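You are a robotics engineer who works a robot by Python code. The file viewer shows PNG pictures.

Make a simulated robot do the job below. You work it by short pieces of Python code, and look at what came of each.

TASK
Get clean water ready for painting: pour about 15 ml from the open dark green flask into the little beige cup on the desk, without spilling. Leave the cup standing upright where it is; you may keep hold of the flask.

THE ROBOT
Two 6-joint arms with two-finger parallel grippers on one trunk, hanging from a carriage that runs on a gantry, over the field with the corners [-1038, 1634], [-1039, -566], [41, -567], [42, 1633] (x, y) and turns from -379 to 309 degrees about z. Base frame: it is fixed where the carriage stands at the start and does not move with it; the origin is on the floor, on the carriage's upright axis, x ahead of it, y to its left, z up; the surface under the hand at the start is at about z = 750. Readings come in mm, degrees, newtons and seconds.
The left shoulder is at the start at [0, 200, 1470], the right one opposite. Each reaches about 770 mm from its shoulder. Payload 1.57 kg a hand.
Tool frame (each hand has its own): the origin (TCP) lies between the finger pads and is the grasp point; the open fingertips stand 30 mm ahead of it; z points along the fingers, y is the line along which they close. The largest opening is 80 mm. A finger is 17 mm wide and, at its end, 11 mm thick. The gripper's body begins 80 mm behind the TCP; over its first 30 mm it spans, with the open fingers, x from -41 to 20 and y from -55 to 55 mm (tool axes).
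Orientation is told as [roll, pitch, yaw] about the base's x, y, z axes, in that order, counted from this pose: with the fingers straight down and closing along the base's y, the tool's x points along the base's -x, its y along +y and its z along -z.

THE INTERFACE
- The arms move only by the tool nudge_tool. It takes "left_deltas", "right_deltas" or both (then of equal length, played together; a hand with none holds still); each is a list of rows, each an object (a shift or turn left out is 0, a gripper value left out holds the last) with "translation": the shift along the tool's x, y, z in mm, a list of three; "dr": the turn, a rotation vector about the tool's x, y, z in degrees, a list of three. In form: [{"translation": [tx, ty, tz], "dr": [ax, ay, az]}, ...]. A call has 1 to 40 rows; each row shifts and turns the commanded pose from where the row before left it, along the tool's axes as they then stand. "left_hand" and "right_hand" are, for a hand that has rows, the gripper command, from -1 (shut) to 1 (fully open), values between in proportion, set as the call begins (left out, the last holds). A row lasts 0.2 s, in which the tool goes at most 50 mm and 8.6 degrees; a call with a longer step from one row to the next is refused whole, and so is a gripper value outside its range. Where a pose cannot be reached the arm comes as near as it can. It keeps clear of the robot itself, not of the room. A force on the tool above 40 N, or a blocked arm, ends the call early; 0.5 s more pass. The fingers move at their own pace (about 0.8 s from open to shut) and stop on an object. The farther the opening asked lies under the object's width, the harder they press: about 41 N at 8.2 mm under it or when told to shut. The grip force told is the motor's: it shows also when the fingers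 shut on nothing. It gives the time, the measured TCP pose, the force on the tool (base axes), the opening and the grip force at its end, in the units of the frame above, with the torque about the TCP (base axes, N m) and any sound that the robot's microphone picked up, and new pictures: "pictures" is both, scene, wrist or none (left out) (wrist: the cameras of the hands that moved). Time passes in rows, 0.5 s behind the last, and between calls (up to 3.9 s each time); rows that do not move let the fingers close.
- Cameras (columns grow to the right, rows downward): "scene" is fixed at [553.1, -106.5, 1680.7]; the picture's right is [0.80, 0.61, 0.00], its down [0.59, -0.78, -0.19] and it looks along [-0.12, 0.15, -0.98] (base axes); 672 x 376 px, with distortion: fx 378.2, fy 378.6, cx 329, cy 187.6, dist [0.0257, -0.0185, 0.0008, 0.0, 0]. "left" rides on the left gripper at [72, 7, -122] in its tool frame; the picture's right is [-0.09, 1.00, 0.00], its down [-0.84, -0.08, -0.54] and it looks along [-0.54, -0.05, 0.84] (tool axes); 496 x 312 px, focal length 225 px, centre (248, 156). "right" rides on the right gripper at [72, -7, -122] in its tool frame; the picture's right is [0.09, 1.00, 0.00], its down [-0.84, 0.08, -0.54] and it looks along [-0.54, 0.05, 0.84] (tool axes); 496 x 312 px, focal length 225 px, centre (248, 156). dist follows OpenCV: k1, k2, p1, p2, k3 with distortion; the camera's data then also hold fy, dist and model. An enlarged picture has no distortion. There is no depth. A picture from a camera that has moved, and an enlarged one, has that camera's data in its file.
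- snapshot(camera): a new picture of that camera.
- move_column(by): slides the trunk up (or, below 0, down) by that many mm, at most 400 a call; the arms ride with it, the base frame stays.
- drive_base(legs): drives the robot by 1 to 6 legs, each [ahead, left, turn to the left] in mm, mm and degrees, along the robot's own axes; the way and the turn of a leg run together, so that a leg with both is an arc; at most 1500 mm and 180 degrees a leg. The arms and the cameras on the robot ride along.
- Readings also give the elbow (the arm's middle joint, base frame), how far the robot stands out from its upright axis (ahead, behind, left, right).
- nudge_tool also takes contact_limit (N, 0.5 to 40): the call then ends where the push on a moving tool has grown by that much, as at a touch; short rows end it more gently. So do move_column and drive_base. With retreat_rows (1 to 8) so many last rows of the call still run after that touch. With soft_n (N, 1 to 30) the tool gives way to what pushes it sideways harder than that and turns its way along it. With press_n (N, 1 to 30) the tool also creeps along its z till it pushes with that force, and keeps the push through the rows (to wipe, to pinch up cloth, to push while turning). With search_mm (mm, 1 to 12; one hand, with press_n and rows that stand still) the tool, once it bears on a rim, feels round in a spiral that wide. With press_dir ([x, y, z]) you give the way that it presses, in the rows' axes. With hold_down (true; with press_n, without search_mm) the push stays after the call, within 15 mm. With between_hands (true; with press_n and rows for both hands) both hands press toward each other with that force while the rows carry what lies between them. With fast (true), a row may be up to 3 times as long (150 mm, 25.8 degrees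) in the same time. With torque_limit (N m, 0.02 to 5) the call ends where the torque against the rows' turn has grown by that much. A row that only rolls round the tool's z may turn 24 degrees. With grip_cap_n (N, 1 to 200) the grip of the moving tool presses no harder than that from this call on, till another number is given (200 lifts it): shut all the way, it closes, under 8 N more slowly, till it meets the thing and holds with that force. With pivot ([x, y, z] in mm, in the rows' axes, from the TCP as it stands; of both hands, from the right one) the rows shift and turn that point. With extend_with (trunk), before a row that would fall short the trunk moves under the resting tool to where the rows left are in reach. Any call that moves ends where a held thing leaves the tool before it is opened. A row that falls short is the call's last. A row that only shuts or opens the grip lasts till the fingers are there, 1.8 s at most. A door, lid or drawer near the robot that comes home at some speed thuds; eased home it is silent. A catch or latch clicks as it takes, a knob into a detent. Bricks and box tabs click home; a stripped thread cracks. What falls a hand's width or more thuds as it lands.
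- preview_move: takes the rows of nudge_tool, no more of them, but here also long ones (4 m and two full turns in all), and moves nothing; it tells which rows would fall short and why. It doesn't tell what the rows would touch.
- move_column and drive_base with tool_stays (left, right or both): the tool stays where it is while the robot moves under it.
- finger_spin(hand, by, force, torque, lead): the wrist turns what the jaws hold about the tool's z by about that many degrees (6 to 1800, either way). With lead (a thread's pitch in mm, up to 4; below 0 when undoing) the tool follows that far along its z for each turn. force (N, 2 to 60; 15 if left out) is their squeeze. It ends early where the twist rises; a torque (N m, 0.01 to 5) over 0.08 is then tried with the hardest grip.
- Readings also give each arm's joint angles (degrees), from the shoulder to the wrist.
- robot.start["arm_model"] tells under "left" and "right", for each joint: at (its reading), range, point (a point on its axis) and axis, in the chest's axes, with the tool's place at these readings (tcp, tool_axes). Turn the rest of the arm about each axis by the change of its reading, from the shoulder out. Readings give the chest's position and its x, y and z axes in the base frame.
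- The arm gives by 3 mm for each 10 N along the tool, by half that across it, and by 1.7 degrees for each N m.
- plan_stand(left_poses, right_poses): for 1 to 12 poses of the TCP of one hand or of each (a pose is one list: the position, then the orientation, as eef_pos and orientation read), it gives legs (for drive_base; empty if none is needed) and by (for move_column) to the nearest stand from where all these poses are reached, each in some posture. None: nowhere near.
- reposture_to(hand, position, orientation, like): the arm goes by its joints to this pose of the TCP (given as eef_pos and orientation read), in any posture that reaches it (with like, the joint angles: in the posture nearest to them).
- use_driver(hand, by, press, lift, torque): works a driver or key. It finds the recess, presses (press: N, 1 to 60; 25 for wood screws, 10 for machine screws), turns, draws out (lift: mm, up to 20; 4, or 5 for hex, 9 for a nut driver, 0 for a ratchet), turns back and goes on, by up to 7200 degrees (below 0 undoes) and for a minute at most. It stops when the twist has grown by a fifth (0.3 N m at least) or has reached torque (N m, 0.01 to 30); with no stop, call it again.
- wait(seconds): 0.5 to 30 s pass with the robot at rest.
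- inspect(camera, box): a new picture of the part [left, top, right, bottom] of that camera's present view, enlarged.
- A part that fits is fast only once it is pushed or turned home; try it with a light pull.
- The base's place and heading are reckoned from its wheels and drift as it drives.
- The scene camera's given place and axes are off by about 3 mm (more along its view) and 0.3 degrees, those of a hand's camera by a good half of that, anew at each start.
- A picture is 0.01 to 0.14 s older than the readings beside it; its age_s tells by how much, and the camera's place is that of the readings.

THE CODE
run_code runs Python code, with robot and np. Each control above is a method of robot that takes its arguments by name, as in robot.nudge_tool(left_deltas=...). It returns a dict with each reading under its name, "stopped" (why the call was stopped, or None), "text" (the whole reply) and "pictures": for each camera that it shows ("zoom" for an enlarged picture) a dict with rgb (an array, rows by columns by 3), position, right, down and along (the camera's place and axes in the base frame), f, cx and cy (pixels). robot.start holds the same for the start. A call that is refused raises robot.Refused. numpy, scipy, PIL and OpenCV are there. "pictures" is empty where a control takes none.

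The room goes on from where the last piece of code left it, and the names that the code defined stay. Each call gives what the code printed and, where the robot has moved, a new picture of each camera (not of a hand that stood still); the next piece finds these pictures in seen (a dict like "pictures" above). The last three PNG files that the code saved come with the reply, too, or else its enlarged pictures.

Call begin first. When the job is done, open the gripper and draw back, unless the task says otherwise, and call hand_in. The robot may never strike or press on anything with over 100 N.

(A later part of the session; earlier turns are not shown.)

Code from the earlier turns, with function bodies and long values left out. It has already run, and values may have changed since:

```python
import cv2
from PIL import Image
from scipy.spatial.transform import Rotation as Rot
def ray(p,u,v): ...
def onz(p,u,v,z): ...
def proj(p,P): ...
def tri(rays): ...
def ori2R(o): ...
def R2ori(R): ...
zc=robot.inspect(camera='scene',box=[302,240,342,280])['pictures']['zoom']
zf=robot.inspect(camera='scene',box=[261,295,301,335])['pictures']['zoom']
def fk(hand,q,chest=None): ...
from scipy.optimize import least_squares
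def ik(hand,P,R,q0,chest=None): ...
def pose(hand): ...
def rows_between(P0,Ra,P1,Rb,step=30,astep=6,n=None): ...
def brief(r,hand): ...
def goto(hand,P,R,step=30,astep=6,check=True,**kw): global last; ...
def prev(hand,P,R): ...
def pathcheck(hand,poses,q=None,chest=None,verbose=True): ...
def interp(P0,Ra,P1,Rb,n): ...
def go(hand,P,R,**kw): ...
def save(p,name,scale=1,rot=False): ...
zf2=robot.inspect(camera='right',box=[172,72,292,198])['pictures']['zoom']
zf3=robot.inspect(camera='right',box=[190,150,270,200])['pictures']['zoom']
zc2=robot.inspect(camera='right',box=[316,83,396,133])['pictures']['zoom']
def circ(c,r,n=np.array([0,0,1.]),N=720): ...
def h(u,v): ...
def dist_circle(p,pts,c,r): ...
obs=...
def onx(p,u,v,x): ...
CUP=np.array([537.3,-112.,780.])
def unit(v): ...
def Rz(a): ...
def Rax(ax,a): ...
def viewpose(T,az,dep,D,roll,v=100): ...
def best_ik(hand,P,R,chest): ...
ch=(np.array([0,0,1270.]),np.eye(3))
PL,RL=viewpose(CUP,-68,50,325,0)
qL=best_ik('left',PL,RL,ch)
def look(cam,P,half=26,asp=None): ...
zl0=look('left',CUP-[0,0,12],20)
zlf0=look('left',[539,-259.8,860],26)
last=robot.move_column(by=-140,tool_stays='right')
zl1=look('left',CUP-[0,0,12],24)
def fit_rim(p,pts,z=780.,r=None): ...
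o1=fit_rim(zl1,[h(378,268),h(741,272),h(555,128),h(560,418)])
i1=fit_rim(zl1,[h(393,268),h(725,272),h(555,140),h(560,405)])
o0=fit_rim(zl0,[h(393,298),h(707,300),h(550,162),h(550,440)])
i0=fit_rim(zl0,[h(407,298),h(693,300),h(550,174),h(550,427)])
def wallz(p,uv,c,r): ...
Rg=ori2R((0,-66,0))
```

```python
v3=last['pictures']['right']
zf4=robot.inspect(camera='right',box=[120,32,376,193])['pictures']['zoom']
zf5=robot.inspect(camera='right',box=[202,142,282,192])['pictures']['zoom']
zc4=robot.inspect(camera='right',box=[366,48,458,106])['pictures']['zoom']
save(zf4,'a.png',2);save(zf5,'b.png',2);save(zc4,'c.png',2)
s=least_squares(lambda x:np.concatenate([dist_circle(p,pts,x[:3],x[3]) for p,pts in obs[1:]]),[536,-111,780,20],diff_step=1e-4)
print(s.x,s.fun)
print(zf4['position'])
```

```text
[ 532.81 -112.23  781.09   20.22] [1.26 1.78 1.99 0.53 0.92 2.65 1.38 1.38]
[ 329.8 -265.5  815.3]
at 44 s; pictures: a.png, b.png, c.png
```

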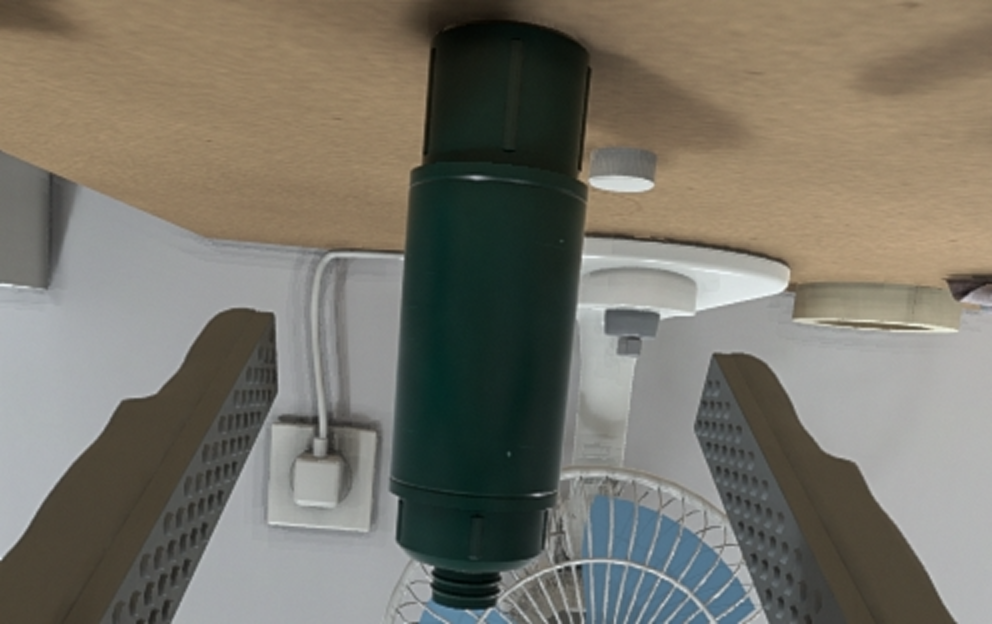

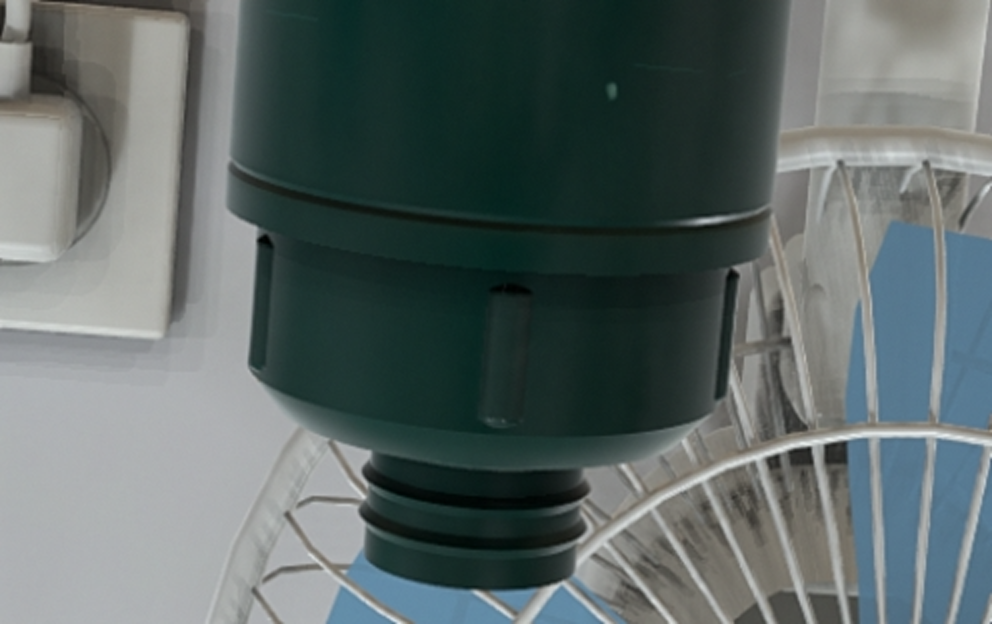

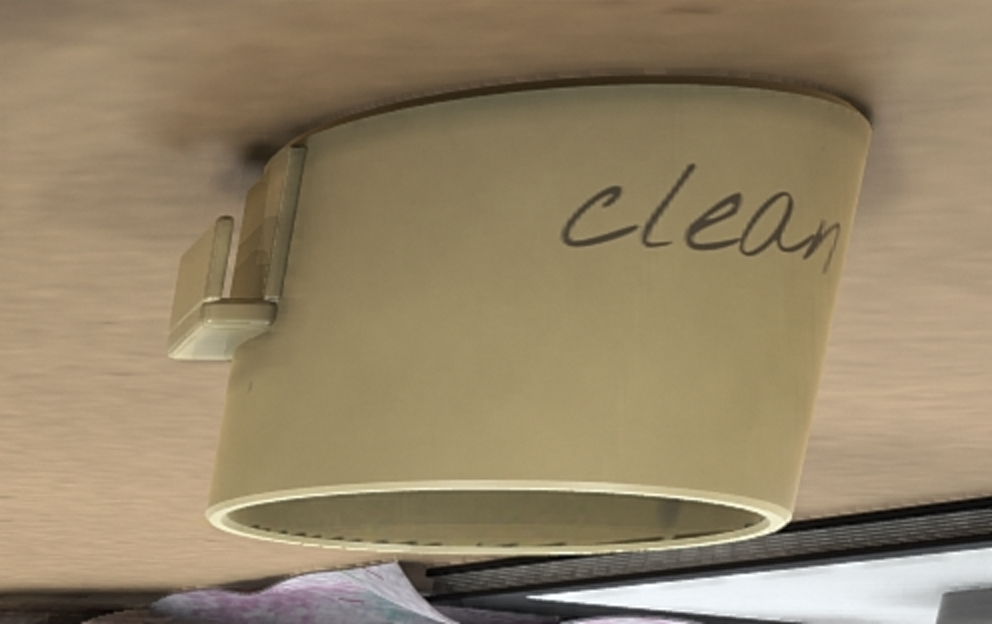

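```python
def azim(p,uv):
    o,d=ray(p,*uv); return o[:2],np.arctan2(d[1],d[0])
res=[]
for p,L,Rr in [(zf3,(262,208),(688,243)),(zf5,(227,207),(768,250))]:
    o,a1=azim(p,h(*L));_,a2=azim(p,h(*Rr)); res.append((o,(a1+a2)/2,(a2-a1)/2))
(o1_,a1_,w1),(o2_,a2_,w2)=res
base=o2_[0]-o1_[0]; rr=base/(np.cos(a1_)/np.sin(w1)-np.cos(a2_)/np.sin(w2))
print('r',rr,[o+rr/np.sin(w)*np.array([np.cos(a),np.sin(a)]) for o,a,w in res])
print('foot',onz(zf4,*h(508,21),750),onz(zf2,*h(510,34),750))
for p,L,Rr in [(zf3,(366,497),(535,510)),(zf5,(364,556),(576,572))]:
    print(onx(p,*h(*L),534),onx(p,*h(*Rr),534))
s=least_squares(lambda x:np.concatenate([dist_circle(p,pts,x[:3],x[3]) for p,pts in obs[1:]+[(zc4,[h(206,515),h(793,517),h(510,480),h(500,553)])]]),[533,-111,780,20],diff_step=1e-4)
print('cup by right cam',s.x,s.fun)
```

```text
r 20.28153809848473 [array([ 536.64, -259.6 ]), array([ 536.64, -259.2 ])]
foot [ 518.63 -260.65  750.  ] [ 518.   -260.37  750.  ]
[ 534.   -267.64  876.55] [ 534.   -251.73  876.55]
[ 534.   -267.36  876.57] [ 534.   -251.3   876.68]
cup by right cam [ 533.47 -111.82  780.59   20.25] [1.55 1.42 0.2  2.13 1.85 3.3  1.51 1.67 0.49 0.51 2.69 0.03]
at 44 s; pictures: none, as the robot has not moved
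```

```python
FL=np.array([536.5,-259.5,750.]);FTOP=876.8;CUP=np.array([533.6,-112.,780.6])
Pg=np.array([536.5,-259.5,822.])-7*Rg[:,2]
go('right',Pg-[35,0,0],Rg,step=10)
go('right',Pg,Rg,step=6,contact_limit=5)
go('right',Pg,Rg,step=6,pictures='both')
def weigh(n=2):
    global last
    a=[]
    for i in range(n):
        last=robot.wait(seconds=30); a.append(last['right_mean force'])
    a=np.array(a); print('mean force',a[:,2],a.mean(0).round(3).tolist()); return a
w_empty=weigh(2)
zs=look('scene',[540,-262,830],30)
```

```text
worst 0.0 min [ 11.57   1.17   0.    79.    28.78 -24.35 -32.45] max [ 12.35   5.79   0.    85.95  29.48 -21.84 -31.64] end [ 11.57   5.79   0.    79.    29.48 -21.84 -32.45]
right t 45.3 pos [496.2, -260.2, 822.5] ori [0.3, -66.2, -0.4] F [0.3, 0.4, -1.1] gap 79.8 grip 0.1 q [11.6, 6.2, 0.0, 78.1, 30.2, -21.3, -33.0] chest [0.8, -0.8, 1269.0] stopped None
worst 0.0 min [ 10.35   6.76   0.    69.18  30.19 -20.78 -33.57] max [ 11.48  13.01   0.    77.06  30.69 -18.99 -33.05] end [ 10.35  13.01   0.    69.18  30.27 -18.99 -33.14]
right t 47.1 pos [528.9, -259.1, 826.4] ori [0.3, -66.3, -0.6] F [-0.3, 0.3, -0.2] gap 79.8 grip 0.1 q [10.3, 12.7, 0.0, 70.0, 29.4, -19.2, -32.0] chest [0.9, -0.8, 1269.0] stopped None
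worst 0.0 min [ 10.19  12.58   0.    69.21  29.33 -19.   -33.14] max [ 10.35  12.99   0.    69.9   30.27 -18.81 -31.92] end [ 10.35  12.99   0.    69.21  30.27 -19.   -33.14]
right t 47.6 pos [529.2, -259.7, 825.1] ori [-0.4, -65.7, 0.6] F [0.3, -0.2, -1.2] gap 79.8 grip 0.1 q [10.7, 13.1, 0.0, 69.3, 30.8, -19.6, -34.0] chest [0.8, -0.8, 1269.0] stopped None
mean force [ 0.   -0.04] [0.055, 0.005, -0.02]
at 108 s; pictures: scene, right, 044_zoom.png
```

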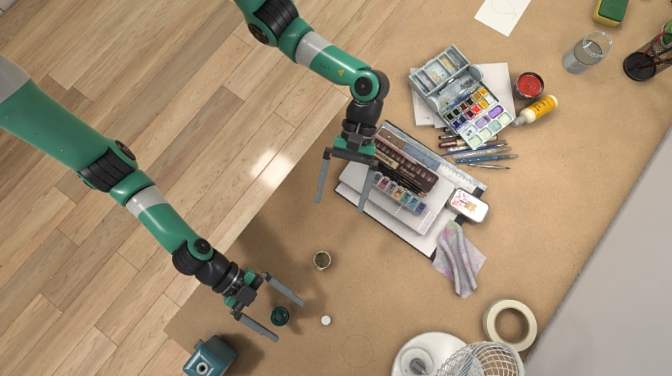

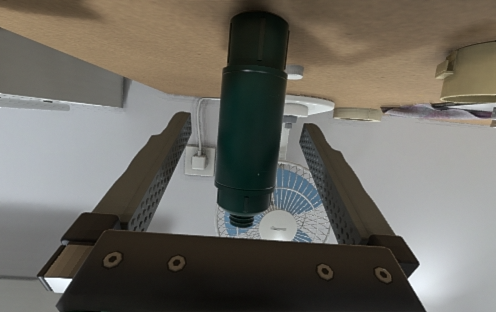

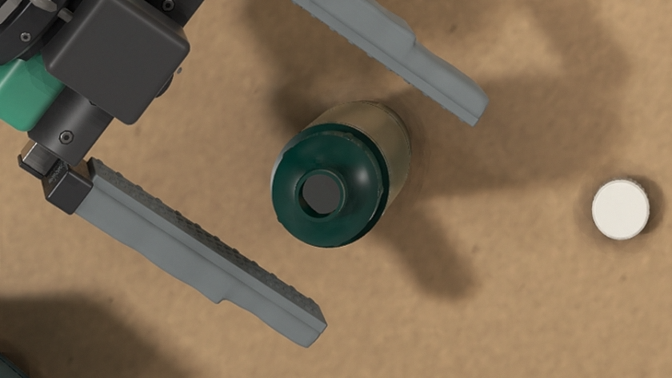

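```python
last=robot.nudge_tool(right_deltas=[{}]*3,right_hand=0.25,grip_cap_n=6); brief(last,'right')
last=robot.nudge_tool(right_deltas=[{}]*10,right_hand=-1,grip_cap_n=6); brief(last,'right');print(last['right_mean force'])
last=robot.nudge_tool(right_deltas=[{}]*8,right_hand=-1,grip_cap_n=20,pictures='both'); brief(last,'right');print(last['right_mean force'],last['right_torque'])
Pgr,Rgr=pose('right')
zs1=look('scene',[540,-262,830],30)
zr1=robot.inspect(camera='right',box=[200,178,280,232])['pictures']['zoom']
```

```text
right t 110.1 pos [529.2, -259.7, 825.2] ori [-0.4, -65.7, 0.6] F [-0.4, 0.7, 0.1] gap 50.1 grip 0.0 q [10.7, 13.1, 0.0, 69.3, 30.8, -19.6, -34.0] chest [0.8, -0.8, 1269.0] stopped None
right t 113.3 pos [529.2, -259.7, 825.2] ori [-0.4, -65.7, 0.6] F [-0.9, -0.1, 0.8] gap 40.0 grip 7.9 q [10.7, 13.1, 0.0, 69.3, 30.8, -19.6, -34.0] chest [0.8, -0.8, 1269.0] stopped None
[0.18, -0.02, 0.05]
right t 115.0 pos [529.2, -259.6, 825.2] ori [-0.4, -65.7, 0.7] F [0.5, -0.1, 0.9] gap 39.6 grip 18.8 q [10.7, 13.1, 0.0, 69.3, 30.7, -19.6, -34.0] chest [0.8, -0.8, 1269.0] stopped None
[-0.14, 0.27, 0.01] [-0.01, 0.04, 0.03]
at 115 s; pictures: scene, right, 050_zoom.png, 051_zoom.png
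```

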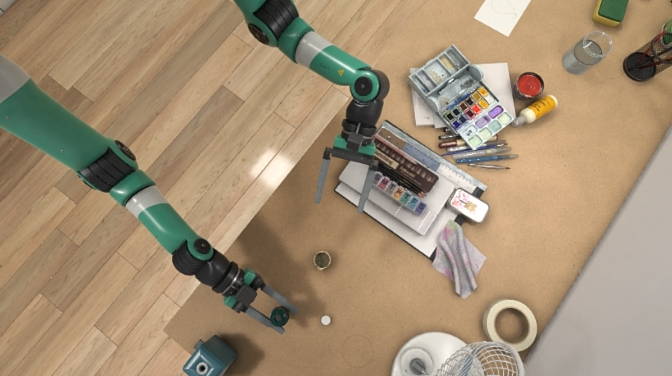

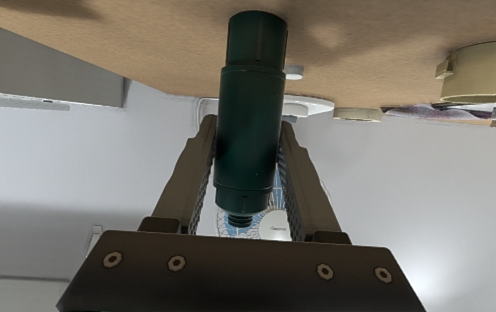

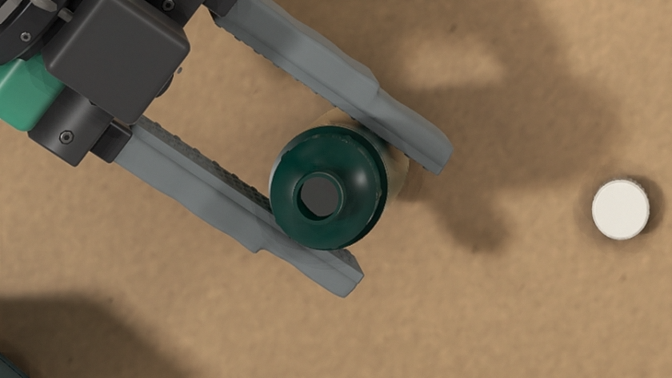

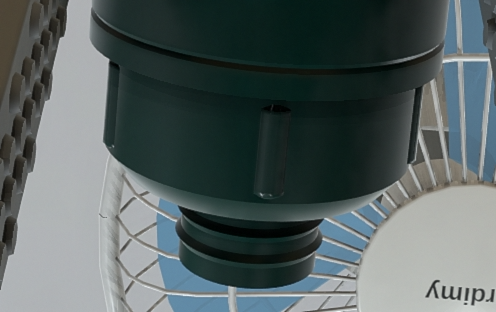

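```python
# flask in the tool frame
axis_pt=FL+[0,0,822-750]; at=Rgr.T@(axis_pt-Pgr); at[1]=0
a_t=Rgr.T@np.array([0,0,1.]); a_t[1]=0; a_t=unit(a_t)
m_t=at+a_t*(FTOP-822)
print(at,a_t,m_t)
go('right',Pgr+[0,0,25],Rgr,step=5,pictures='both')
w_full=weigh(4)
zr2=robot.inspect(camera='right',box=[200,178,280,232])['pictures']['zoom']
Rup=ori2R((0,-np.degrees(np.arccos(-a_t[2])),0)); print(Rup@a_t)
def flaskpose(L,th,psi,sig):
    R=Rz(psi-90)@Rax([1,0,0],-th)@Rz(sig)@Rup
    low=Rz(psi-90)@Rax([1,0,0],-th)@np.array([0,1.,0])
    M=np.array(L,float)-7.5*low
    return M-R@m_t,R
def lip_of(P,R):
    a=R@a_t; M=P+R@m_t; low=unit(np.array([0,0,-1.])+a*a[2])
    return M+7.5*low,np.degrees(np.arccos(a[2])),np.degrees(np.arctan2(a[1],a[0]))
def hand_pts():
    pts=[]
    for sy in (1,-1):
        for x in (-8.5,8.5):
            for z,y in [(30,20),(30,29),(10,33),(-10,33),(-20,38),(-50,40),(-80,42)]: pts.append((x,sy*y,z))
        for x in (-41,20):
            for z in (-80,-110): pts.append((x,sy*55,z))
        for x in (55,95):
            for z in (-100,-150): pts.append((x,sy*28,z))
    return np.array(pts,float)
HP=hand_pts()
def flask_pts():
    e1=np.array([0,1.,0]);e2=np.cross(a_t,e1);t=np.linspace(0,2*np.pi,48,endpoint=False);out=[]
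    for s_,r_ in [(0,8.1),(3,9),(7,9),(11,13),(14,18.6),(20,18.6),(26.5,20.4),(40,20.4),(60,20.4),(100,20.4),(127,18.2)]:
        out.append(m_t-a_t*s_+r_*(np.cos(t)[:,None]*e1+np.sin(t)[:,None]*e2))
    return np.concatenate(out)
FP=flask_pts()
def clear(P,R):
    out=[]
    for pts in (FP,HP):
        W=P+pts@R.T
        dr=np.maximum(np.linalg.norm(W[:,:2]-CUP[:2],axis=1)-20.3,0);dz=np.maximum(W[:,2]-CUP[2],0)
        out+= [W[:,2].min()-750,np.hypot(dr,dz).min()]
    return np.array(out)
def lipz(th): return max(801.,750+9+127*np.cos(np.radians(th))+10.5*np.sin(np.radians(th)))
for psi,sg in [(100,40),(100,30)]:
  q=last['right_joint angles']
  for th in (0,15,30,45,55,65,70,75,80,85,90,95):
    u=np.array([np.cos(np.radians(psi)),np.sin(np.radians(psi)),0])
    L=CUP-5*u;L[2]=lipz(th)+max(0,(45-th)/45*12)
    P,R=flaskpose(L,th,psi,sg*min(1,th/60))
    q,e=ik('right',P,R,q); print(psi,sg,th,L[2].round(1),P,q,round(e,1),clear(P,R))
```

```text
[-0.09  0.    7.97] [-0.91  0.   -0.41] [-50.03   0.   -14.58]
worst 0.0 min [ 10.54  11.72   0.    70.58  23.1  -25.79 -32.39] max [ 10.54  12.73   0.    77.55  29.29 -20.42 -25.68] end [ 10.54  11.72   0.    77.55  23.1  -25.79 -25.68]
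right t 116.5 pos [528.3, -260.3, 849.0] ori [-0.5, -65.7, 0.7] F [-0.3, -0.2, -1.6] gap 39.6 grip 19.5 q [10.8, 11.9, 0.0, 77.3, 23.5, -25.8, -26.1] chest [0.7, -0.8, 1269.0] stopped None
mean force [-0.81 -0.86 -0.84 -0.82] [-0.008, -0.012, -0.832]
[0. 0. 1.]
100 40 0 898.0 [ 528.58 -125.58  846.4 ] [ -6.86  11.71   0.    76.64   7.38 -22.85  -8.1 ] 0.0 [21.    0.   50.97 45.71]
100 40 15 892.4 [ 531.18 -139.67  844.82] [ -2.64  12.71   0.    76.33  20.79 -26.94 -39.74] 0.0 [16.95  7.26 49.65 36.35]
100 40 30 878.2 [ 533.7  -152.05  838.55] [ -0.11  14.92   0.    75.65  21.99 -34.15 -59.02] 0.0 [12.91 24.   53.44 22.84]
100 40 45 856.2 [ 535.95 -161.72  827.62] [ -0.15  18.02   0.    73.87  14.55 -41.26 -69.37] 0.0 [ 8.86 30.07 37.23 15.73]
100 40 55 840.4 [ 537.22 -166.27  820.56] [ -1.71  20.49   0.    72.06   6.45 -45.88 -72.76] 0.0 [ 8.84 28.2  28.32 14.03]
100 40 65 822.2 [ 537.98 -169.02  811.43] [ -4.83  21.78   0.    69.03  -4.96 -45.84 -71.17] 0.0 [ 8.83 19.   18.92 22.87]
100 40 70 812.3 [ 538.1  -169.75  806.11] [ -6.79  21.85   0.    66.88 -12.28 -43.72 -67.87] 0.0 [ 8.83 11.75 13.96 25.83]
100 40 75 802.0 [ 538.16 -170.09  800.43] [ -8.77  22.17   0.    63.92 -20.35 -41.62 -63.58] 0.0 [ 8.82  5.65  8.64 28.65]
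100 40 80 801.0 [ 538.15 -170.02  804.05] [-10.75  22.26   0.    63.34 -27.8  -42.1  -60.07] 0.0 [18.43  6.51 11.85 31.2 ]
100 40 85 801.0 [ 538.07 -169.56  808.65] [-12.71  22.46   0.    62.54 -35.08 -42.95 -56.74] 0.0 [29.29  8.14 16.37 33.45]
100 40 90 801.0 [ 537.92 -168.71  813.19] [-14.63  22.84   0.    61.16 -42.28 -43.92 -53.41] 0.0 [38.12  9.32 21.15 35.37]
100 40 95 801.0 [ 537.7  -167.47  817.64] [-16.5   23.42   0.    59.17 -49.4  -45.02 -50.05] 0.0 [40.48 10.58 26.17 37.12]
100 30 0 898.0 [ 528.58 -125.58  846.4 ] [ -6.86  11.71   0.    76.64   7.38 -22.85  -8.1 ] 0.0 [21.    0.   50.97 45.71]
100 30 15 892.4 [ 531.08 -139.37  844.74] [ -4.13  12.28   0.    76.36  13.9  -24.77 -31.91] 0.0 [16.95  7.23 48.07 36.48]
100 30 30 878.2 [ 533.42 -151.56  838.24] [ -2.51  13.53   0.    75.52  13.84 -28.26 -49.04] 0.0 [12.9  23.97 52.23 23.17]
100 30 45 856.2 [ 535.43 -161.2   827.02] [ -2.67  15.33   0.    73.63   6.91 -31.73 -58.99] 0.0 [ 8.86 30.07 37.41 17.2 ]
100 30 55 840.4 [ 536.51 -165.82  819.75] [ -3.93  16.76   0.    72.08  -0.99 -34.35 -61.98] 0.0 [ 8.85 28.22 28.14 15.33]
100 30 65 822.2 [ 537.18 -168.72  810.49] [ -6.58  17.79   0.    68.59 -13.96 -33.46 -58.5 ] 0.0 [ 8.82 18.98 18.43 19.94]
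100 30 70 812.3 [ 537.32 -169.53  805.13] [ -8.27  18.18   0.    65.66 -23.32 -31.52 -53.14] 0.0 [ 8.81 11.73 13.46 23.31]
100 30 75 802.0 [ 537.4  -169.95  799.43] [ -9.96  18.86   0.    61.9  -34.07 -29.88 -46.14] 0.0 [ 8.81  5.63  8.45 26.43]
100 30 80 801.0 [ 537.4  -169.97  803.02] [-11.64  19.08   0.    60.96 -42.74 -30.92 -41.48] 0.0 [18.41  6.48 12.3  29.27]
100 30 85 801.0 [ 537.34 -169.6   807.61] [-13.3   19.38   0.    59.91 -50.79 -32.39 -37.45] 0.0 [29.27  8.12 16.83 31.2 ]
100 30 90 801.0 [ 537.2  -168.84  812.15] [-14.91  19.84   0.    58.38 -58.52 -34.06 -33.68] 0.0 [38.1   9.3  21.62 32.82]
100 30 95 801.0 [ 537.   -167.69  816.61] [-16.46  20.48   0.    56.31 -65.94 -35.92 -30.15] 0.0 [40.46 10.56 26.63 34.55]
at 236 s; pictures: scene, right, 058_zoom.png
```

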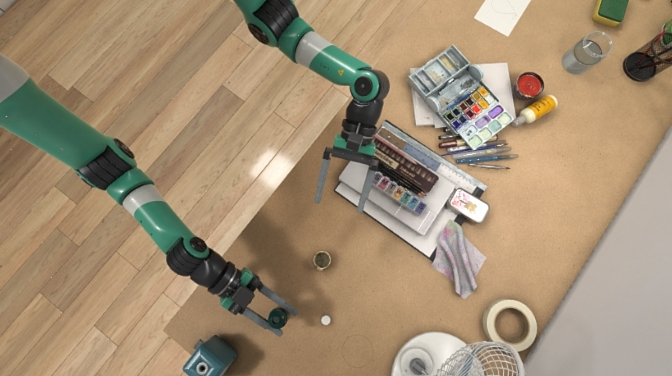

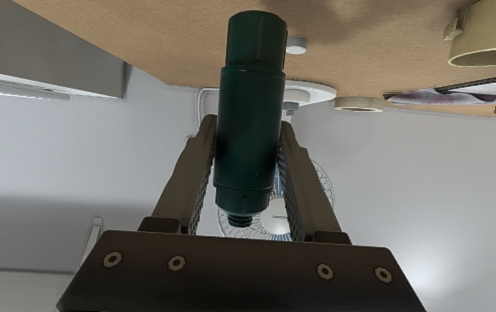

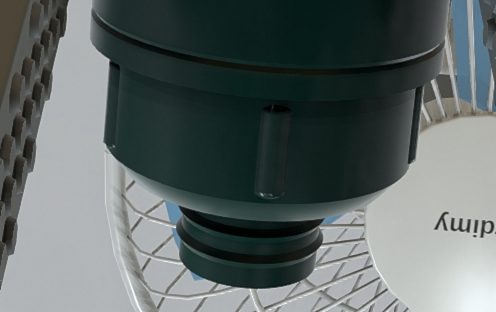

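```python
PSI=100;SIG=40
U=np.array([np.cos(np.radians(PSI)),np.sin(np.radians(PSI)),0]);V=np.array([U[1],-U[0],0])
def rows_through(start,poses):
    rows=[];Pc,Rc=start
    for P,R in poses:
        rows.append({'translation':(Rc.T@(P-Pc)).tolist(),'dr':Rot.from_matrix(Rc.T@R).as_rotvec(degrees=True).tolist()});Pc,Rc=P,R
    return rows
def run_poses(poses,start=None,minclear=3.5,extra=0,**kw):
    global last
    if start is None: start=pose('right')
    c=np.array([clear(*p) for p in poses]).min(0)
    w,qs=pathcheck('right',poses,verbose=False)
    if w>1 or c.min()<minclear: raise RuntimeError(f'path bad {w} {c}')
    rows=rows_through(start,poses)+[{}]*extra
    for k in range(0,len(rows),40):
        last=robot.nudge_tool(right_deltas=rows[k:k+40],**kw)
        if last['stopped']: print('STOPPED',last['text']);break
    L,th,ps=lip_of(*pose('right')); print('t',last['t'],'lip-cup u,v,z',np.array([(L-CUP)@U,(L-CUP)@V,L[2]-CUP[2]]),'tilt',round(th,2),'psi',round(ps,1),'clear',c,'gap',last['right_finger_gap'],[l for l in last['text'].split('\n') if 'sound' in l or 'hear' in l])
    return last
def LP(u,v,z): return CUP+u*U+v*V+[0,0,z]
P45=flaskpose(LP(-5,0,82),45,PSI,30)
run_poses(interp(*pose('right'),*P45,32),pictures='both')
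def views(half_l=40,half_s=24,zl_=15):
    a=look('left',CUPL+[0,0,zl_],half_l); b=look('scene',[538.5,-120,790],half_s); return a,b
CUPL=np.array([529.6,-111.5,780.])
a,b=views(60,30,35)
save(a,'a.png',2);save(b,'b.png',1.5)
```

```text
t 243.4 lip-cup u,v,z [-4.35  0.02 82.  ] tilt 45.26 psi 100.0 clear [13.37 35.38 43.6  21.47] gap 39.6 []
at 243 s; pictures: scene, right, a.png, b.png
```

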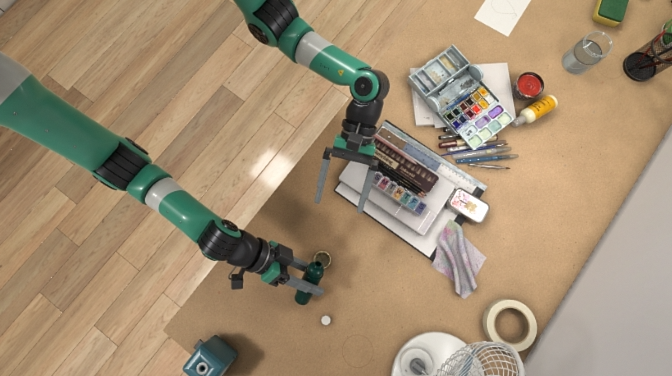

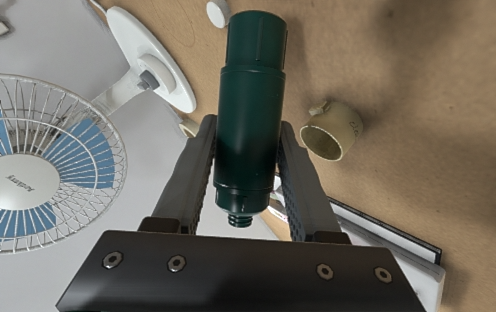

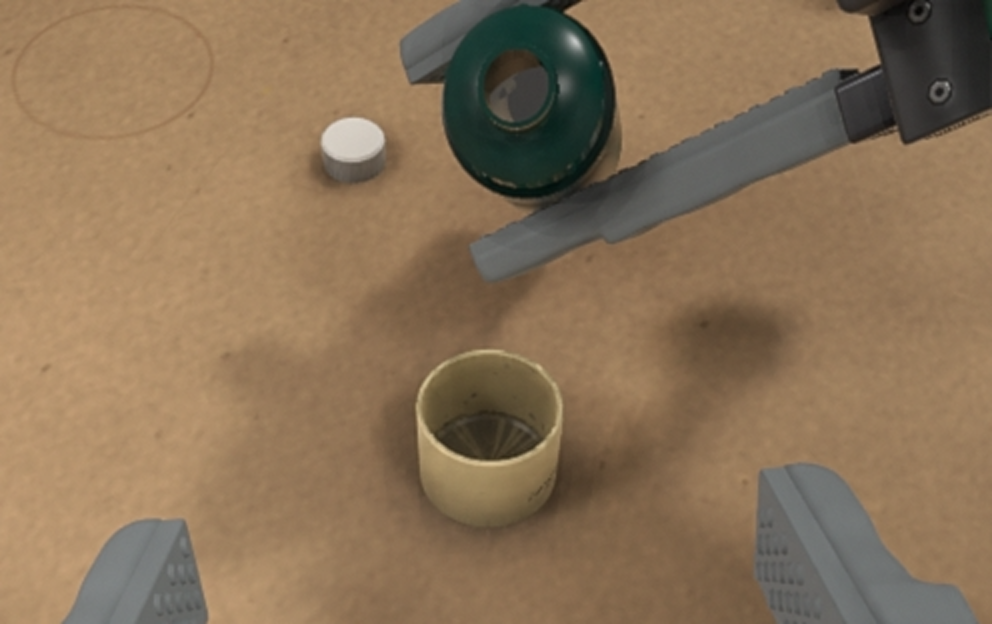

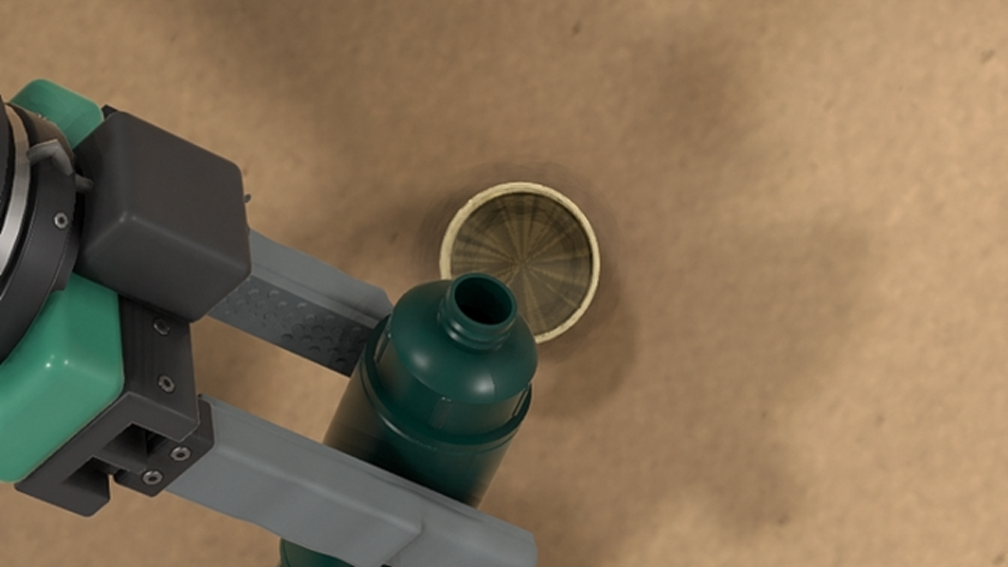

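```python
def scene_off(p,uv_pt,uv_cup,z,sc=1.5):
    f=lambda u,v:((u+.5)/sc-.5,(v+.5)/sc-.5)
    d=onz(p,*f(*uv_pt),z)-onz(p,*f(*uv_cup),780.6); return np.array([d@U,d@V])
P,R=pose('right');M=P+R@m_t
print('mouth seen',scene_off(b,(482,298),(520,263),M[2]),'model',(M-CUP)@U,(M-CUP)@V)
def sched(th,u=-5,v=2.5,zmin=21):
    z=max(zmin,750+9+127*np.cos(np.radians(th))+10.5*np.sin(np.radians(th))-CUP[2])
    return flaskpose(LP(u,v,z),th,PSI,SIG)
P63=sched(63)
run_poses(interp(*pose('right'),*P63,20),pictures='both')
a,b=views(40,24,20)
save(a,'a.png',2);save(b,'b.png',1.5)
```

```text
mouth seen [-10.28  -2.48] model -9.6284578159253 0.026597544195458973
t 247.8 lip-cup u,v,z [-5.14  1.   43.3 ] tilt 63.08 psi 100.1 clear [ 8.84 21.45 20.88 13.94] gap 39.6 []
at 248 s; pictures: scene, right, a.png, b.png
```

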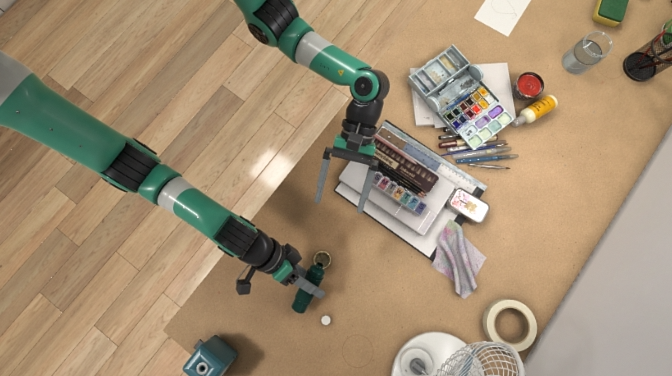

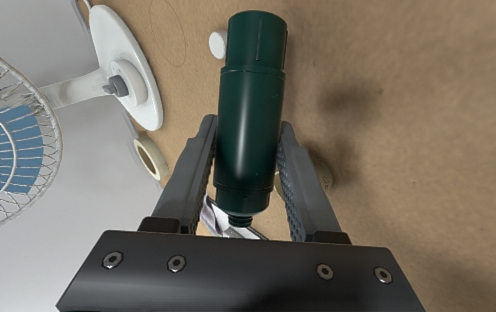

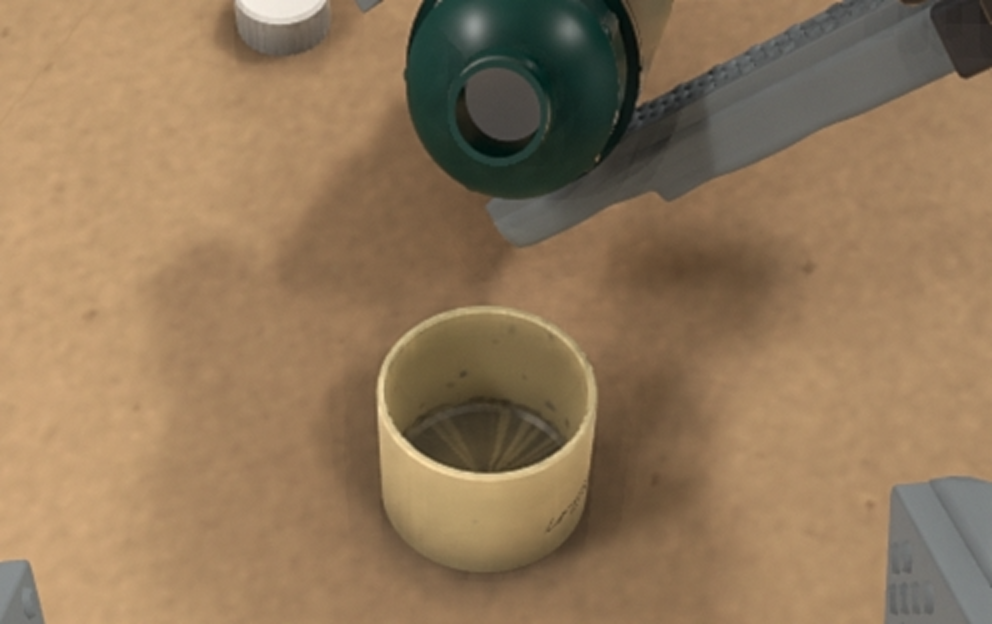

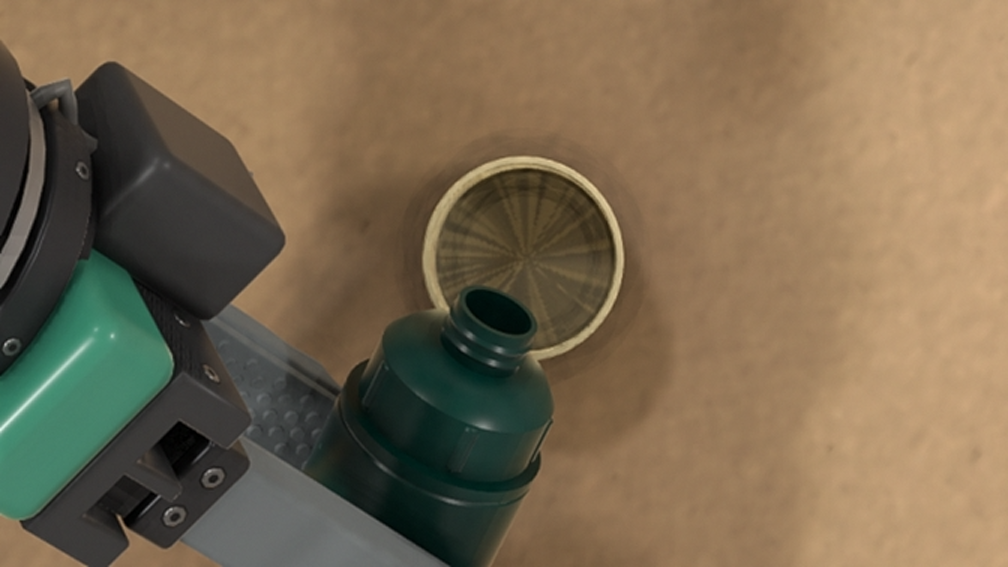

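```python
UU,VV=-3.5,1.2
cur=pose('right')
ths=np.linspace(63,72,19)[1:]
poses=[sched(t,UU,VV) for t in ths]
run_poses(poses,extra=5,pictures='both')
cmd=poses[-1]
a,b=views(32,20,10)
save(a,'a.png',2);save(b,'b.png',1.5)
print(last['text'])
```

```text
t 252.5 lip-cup u,v,z [-5.8   4.48 29.27] tilt 71.68 psi 100.3 clear [ 8.83  8.44 11.97 20.18] gap 39.6 []
t: 252.5
left_eef_pos: [484.1, 20.6, 903.0]
left_orientation: [8.9, 58.4, 122.3]
left_contact_force: [-0.4, -0.7, -0.3]
left_mean force: [0.2, 0.22, 0.08]
left_torque: [0.0, 0.02, 0.0]
left_finger_gap: 80.1
left_gripper_force: 0.1
left_joint angles: [-0.2, 28.8, 0.0, 69.6, -125.2, 76.0, -65.5]
left_elbow: [175.0, 202.3, 1015.9]
right_eef_pos: [542.9, -169.9, 805.2]
right_orientation: [-46.9, -2.1, 81.8]
right_contact_force: [0.3, -0.1, -1.1]
right_mean force: [0.17, -0.27, -1.04]
right_torque: [0.02, 0.01, 0.01]
right_finger_gap: 39.6
right_gripper_force: 19.7
right_joint angles: [-7.3, 22.6, 0.0, 65.1, -14.7, -42.5, -66.8]
right_elbow: [146.8, -182.0, 1001.0]
right joints allow a turn about the tool's z of: [240.0, -100.0]
trunk travel left (down, up): [-346.0, 290.0]
robot x, y, heading: [0.4, 0.8, 0.1]
stands out: [585.0, 94.0, 263.0, 270.0]
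chest position: [0.8, -0.8, 1269.0]
chest axes: [[1.0, 0.0, -0.0001], [0.0, 1.0, 0.0], [0.0001, 0.0, 1.0]]
at 253 s; pictures: scene, right, a.png, b.png
```

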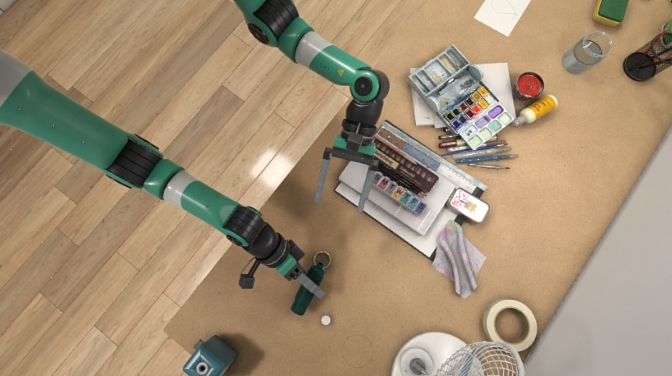

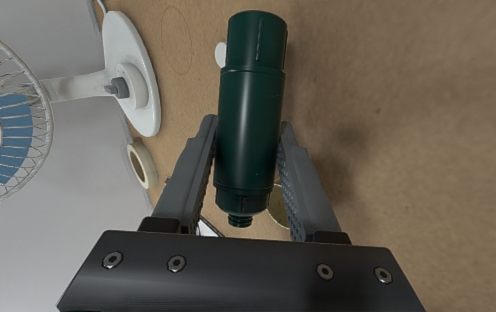

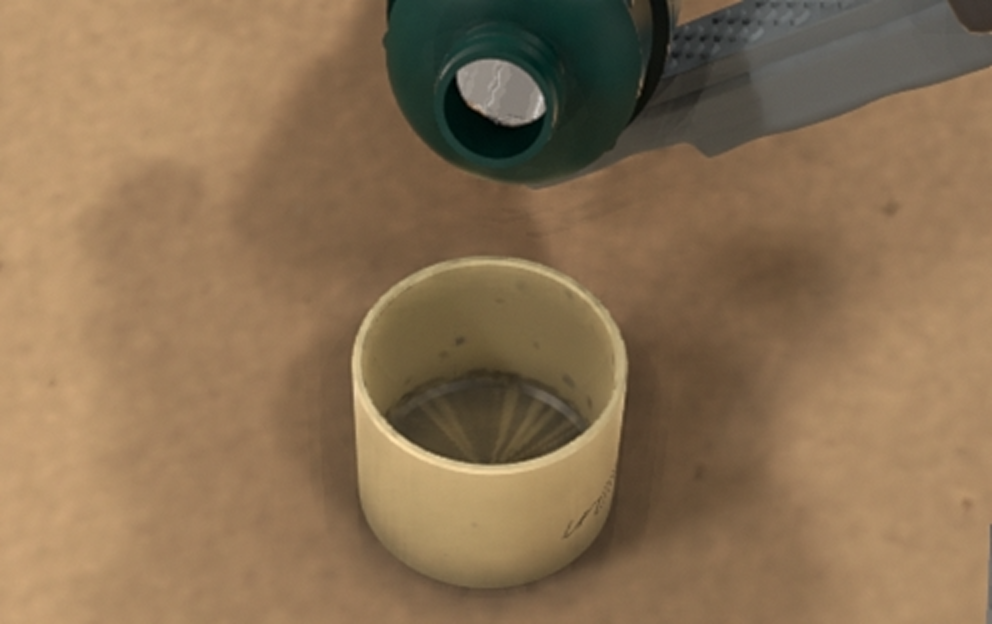

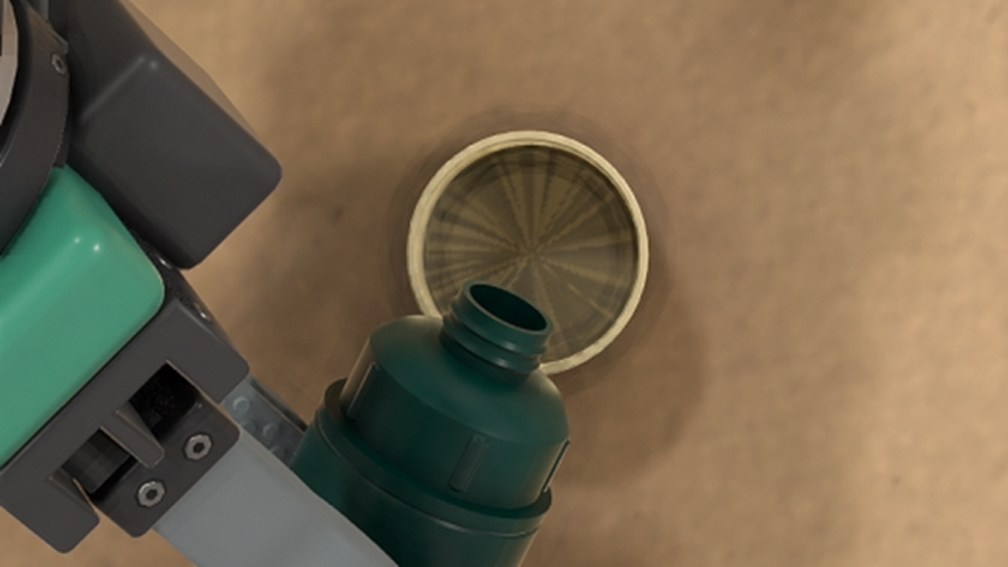

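```python
TH=72.
def tilt_to(th,n=None,extra=3,**kw):
    global TH,cmd
    if n is None: n=max(1,int(np.ceil(abs(th-TH)/0.25)))
    poses=interp(*cmd,*sched(th,UU,VV,ZMIN),n)
    run_poses(poses,start=cmd,extra=extra,**kw); cmd=poses[-1];TH=th
ZMIN=21
UU,VV=-1.5,0.5
BOXL=[203,56,301,124]
def lz(box=None): return robot.inspect(camera='left',box=box or BOXL)['pictures']['zoom']
tilt_to(72.5,n=4)
p1=lz()
tilt_to(73.3)
p2=lz()
b=look('scene',[538.5,-120,790],20)
save(p1,'a.png',2);save(p2,'b.png',2);save(b,'c.png',1.5)
```

```text
t 254.0 lip-cup u,v,z [-2.17  4.41 27.21] tilt 72.28 psi 100.0 clear [ 8.83  6.86 11.47 23.83] gap 39.6 []
t 255.7 lip-cup u,v,z [-2.55  4.66 26.45] tilt 73.42 psi 100.0 clear [ 8.82  5.77 10.67 23.94] gap 39.6 []
at 256 s; pictures: scene, a.png, b.png, c.png
```

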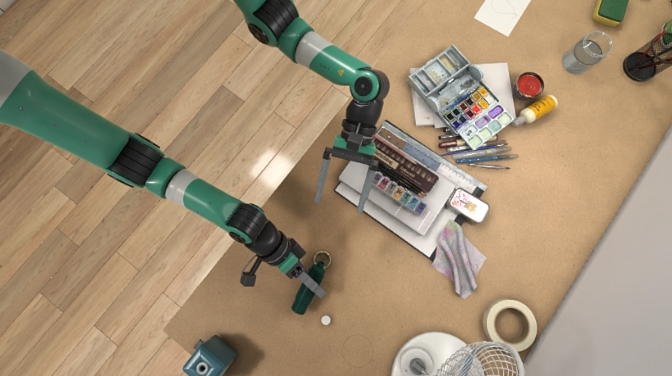

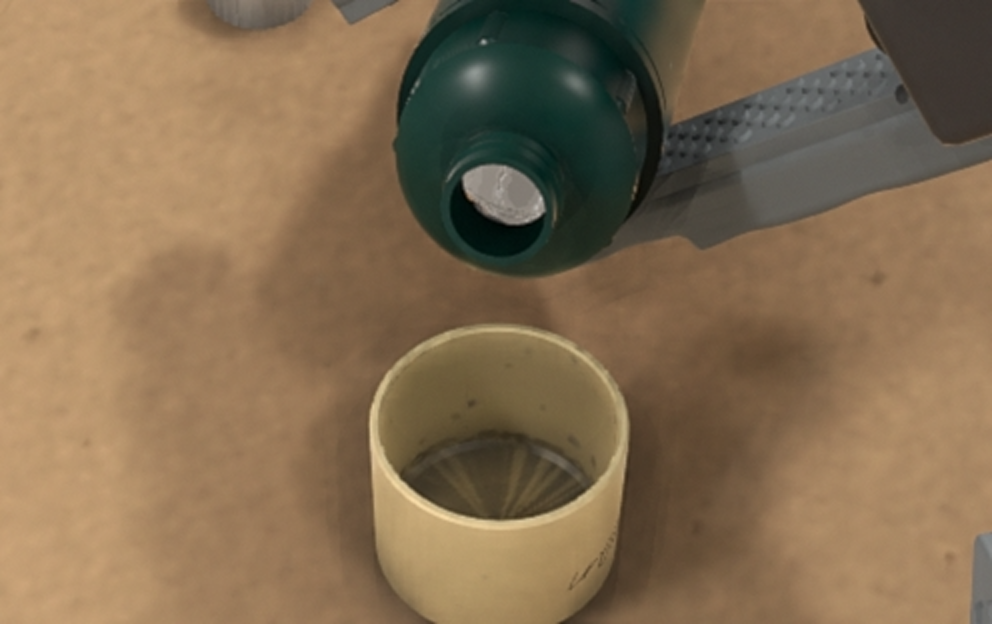

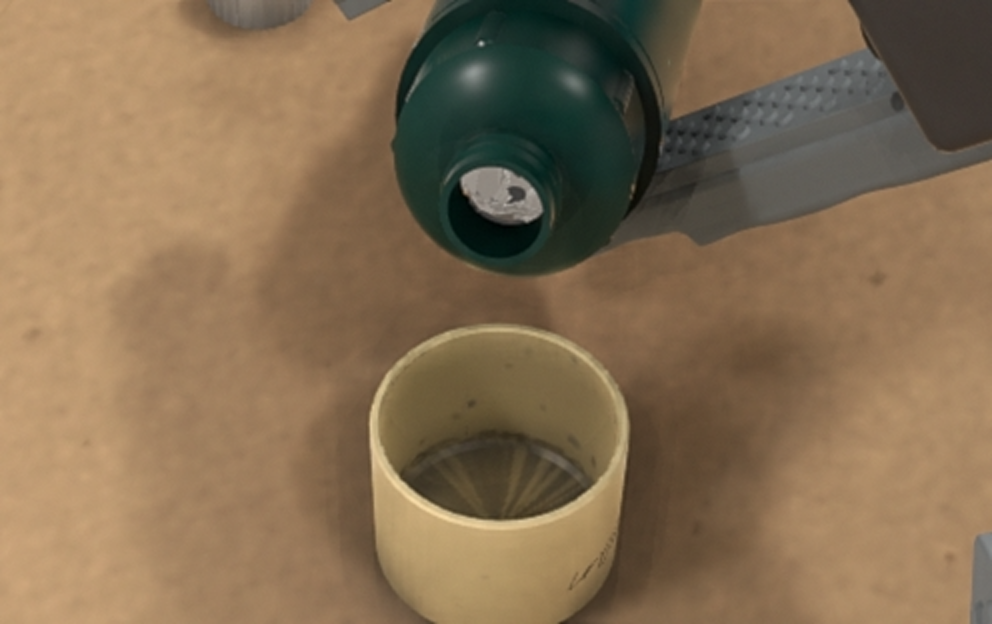

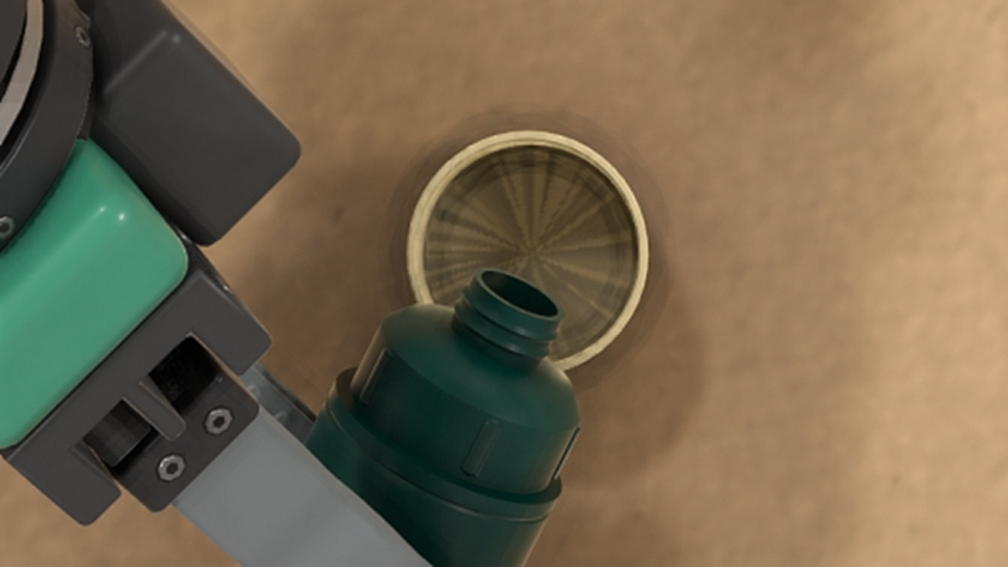

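```python
def crop(p): return p['rgb'][60:300,175:325]
def roi(p): 
    g=cv2.GaussianBlur(p['rgb'].astype(float),(0,0),1.2); ref=g[270:290,215:280].mean()
    return (g/ref)[150:256,205:295]
def montage(ps,name='a.png',labels=None,sc=2):
    ims=[]
    for i,p in enumerate(ps):
        im=cv2.resize(crop(p),None,fx=sc,fy=sc,interpolation=cv2.INTER_CUBIC)
        if labels: cv2.putText(im,str(labels[i]),(4,18),cv2.FONT_HERSHEY_SIMPLEX,.6,(255,255,255),2)
        ims.append(im)
    Image.fromarray(np.hstack(ims)).save(name)
ref=p2; print('noise',np.abs(roi(p1)-roi(ref))[20:].mean())
UU,VV=-2.3,-1.3
ps=[];lb=[]
for th in (74.3,75.3,76.3,77.3):
    tilt_to(th,extra=4); p=lz(); ps.append(p);lb.append(th)
    d=np.abs(roi(p)-roi(ref))[20:]; print(th,d.mean(),np.percentile(d,99))
    if d.mean()>0.02 or np.percentile(d,99)>0.1: break
montage(ps,'a.png',lb)
b=look('scene',[538.5,-120,790],20);save(b,'c.png',1.5)
```

```text
noise 0.003542868482430286
t 257.5 lip-cup u,v,z [-3.6   2.22 23.16] tilt 74.27 psi 100.0 clear [ 8.82  5.26  9.53 24.77] gap 39.6 []
74.3 0.003800731917347653 0.03250828667548312
t 259.4 lip-cup u,v,z [-1.96  0.49 22.09] tilt 75.31 psi 100.2 clear [ 8.88  4.77  8.47 26.38] gap 39.6 []
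75.3 0.0052643480204267205 0.039847820022815575
t 261.2 lip-cup u,v,z [-2.52  0.91 22.25] tilt 76.33 psi 100.2 clear [ 9.56  4.88  8.67 26.91] gap 39.6 []
76.3 0.006755379055099826 0.0356966860256637
t 263.2 lip-cup u,v,z [-2.68 -1.02 22.38] tilt 76.64 psi 100.1 clear [11.67  5.35  9.5  27.43] gap 39.6 []
77.3 0.006058553915317334 0.042944802664067874
at 263 s; pictures: scene, right, a.png, c.png
```

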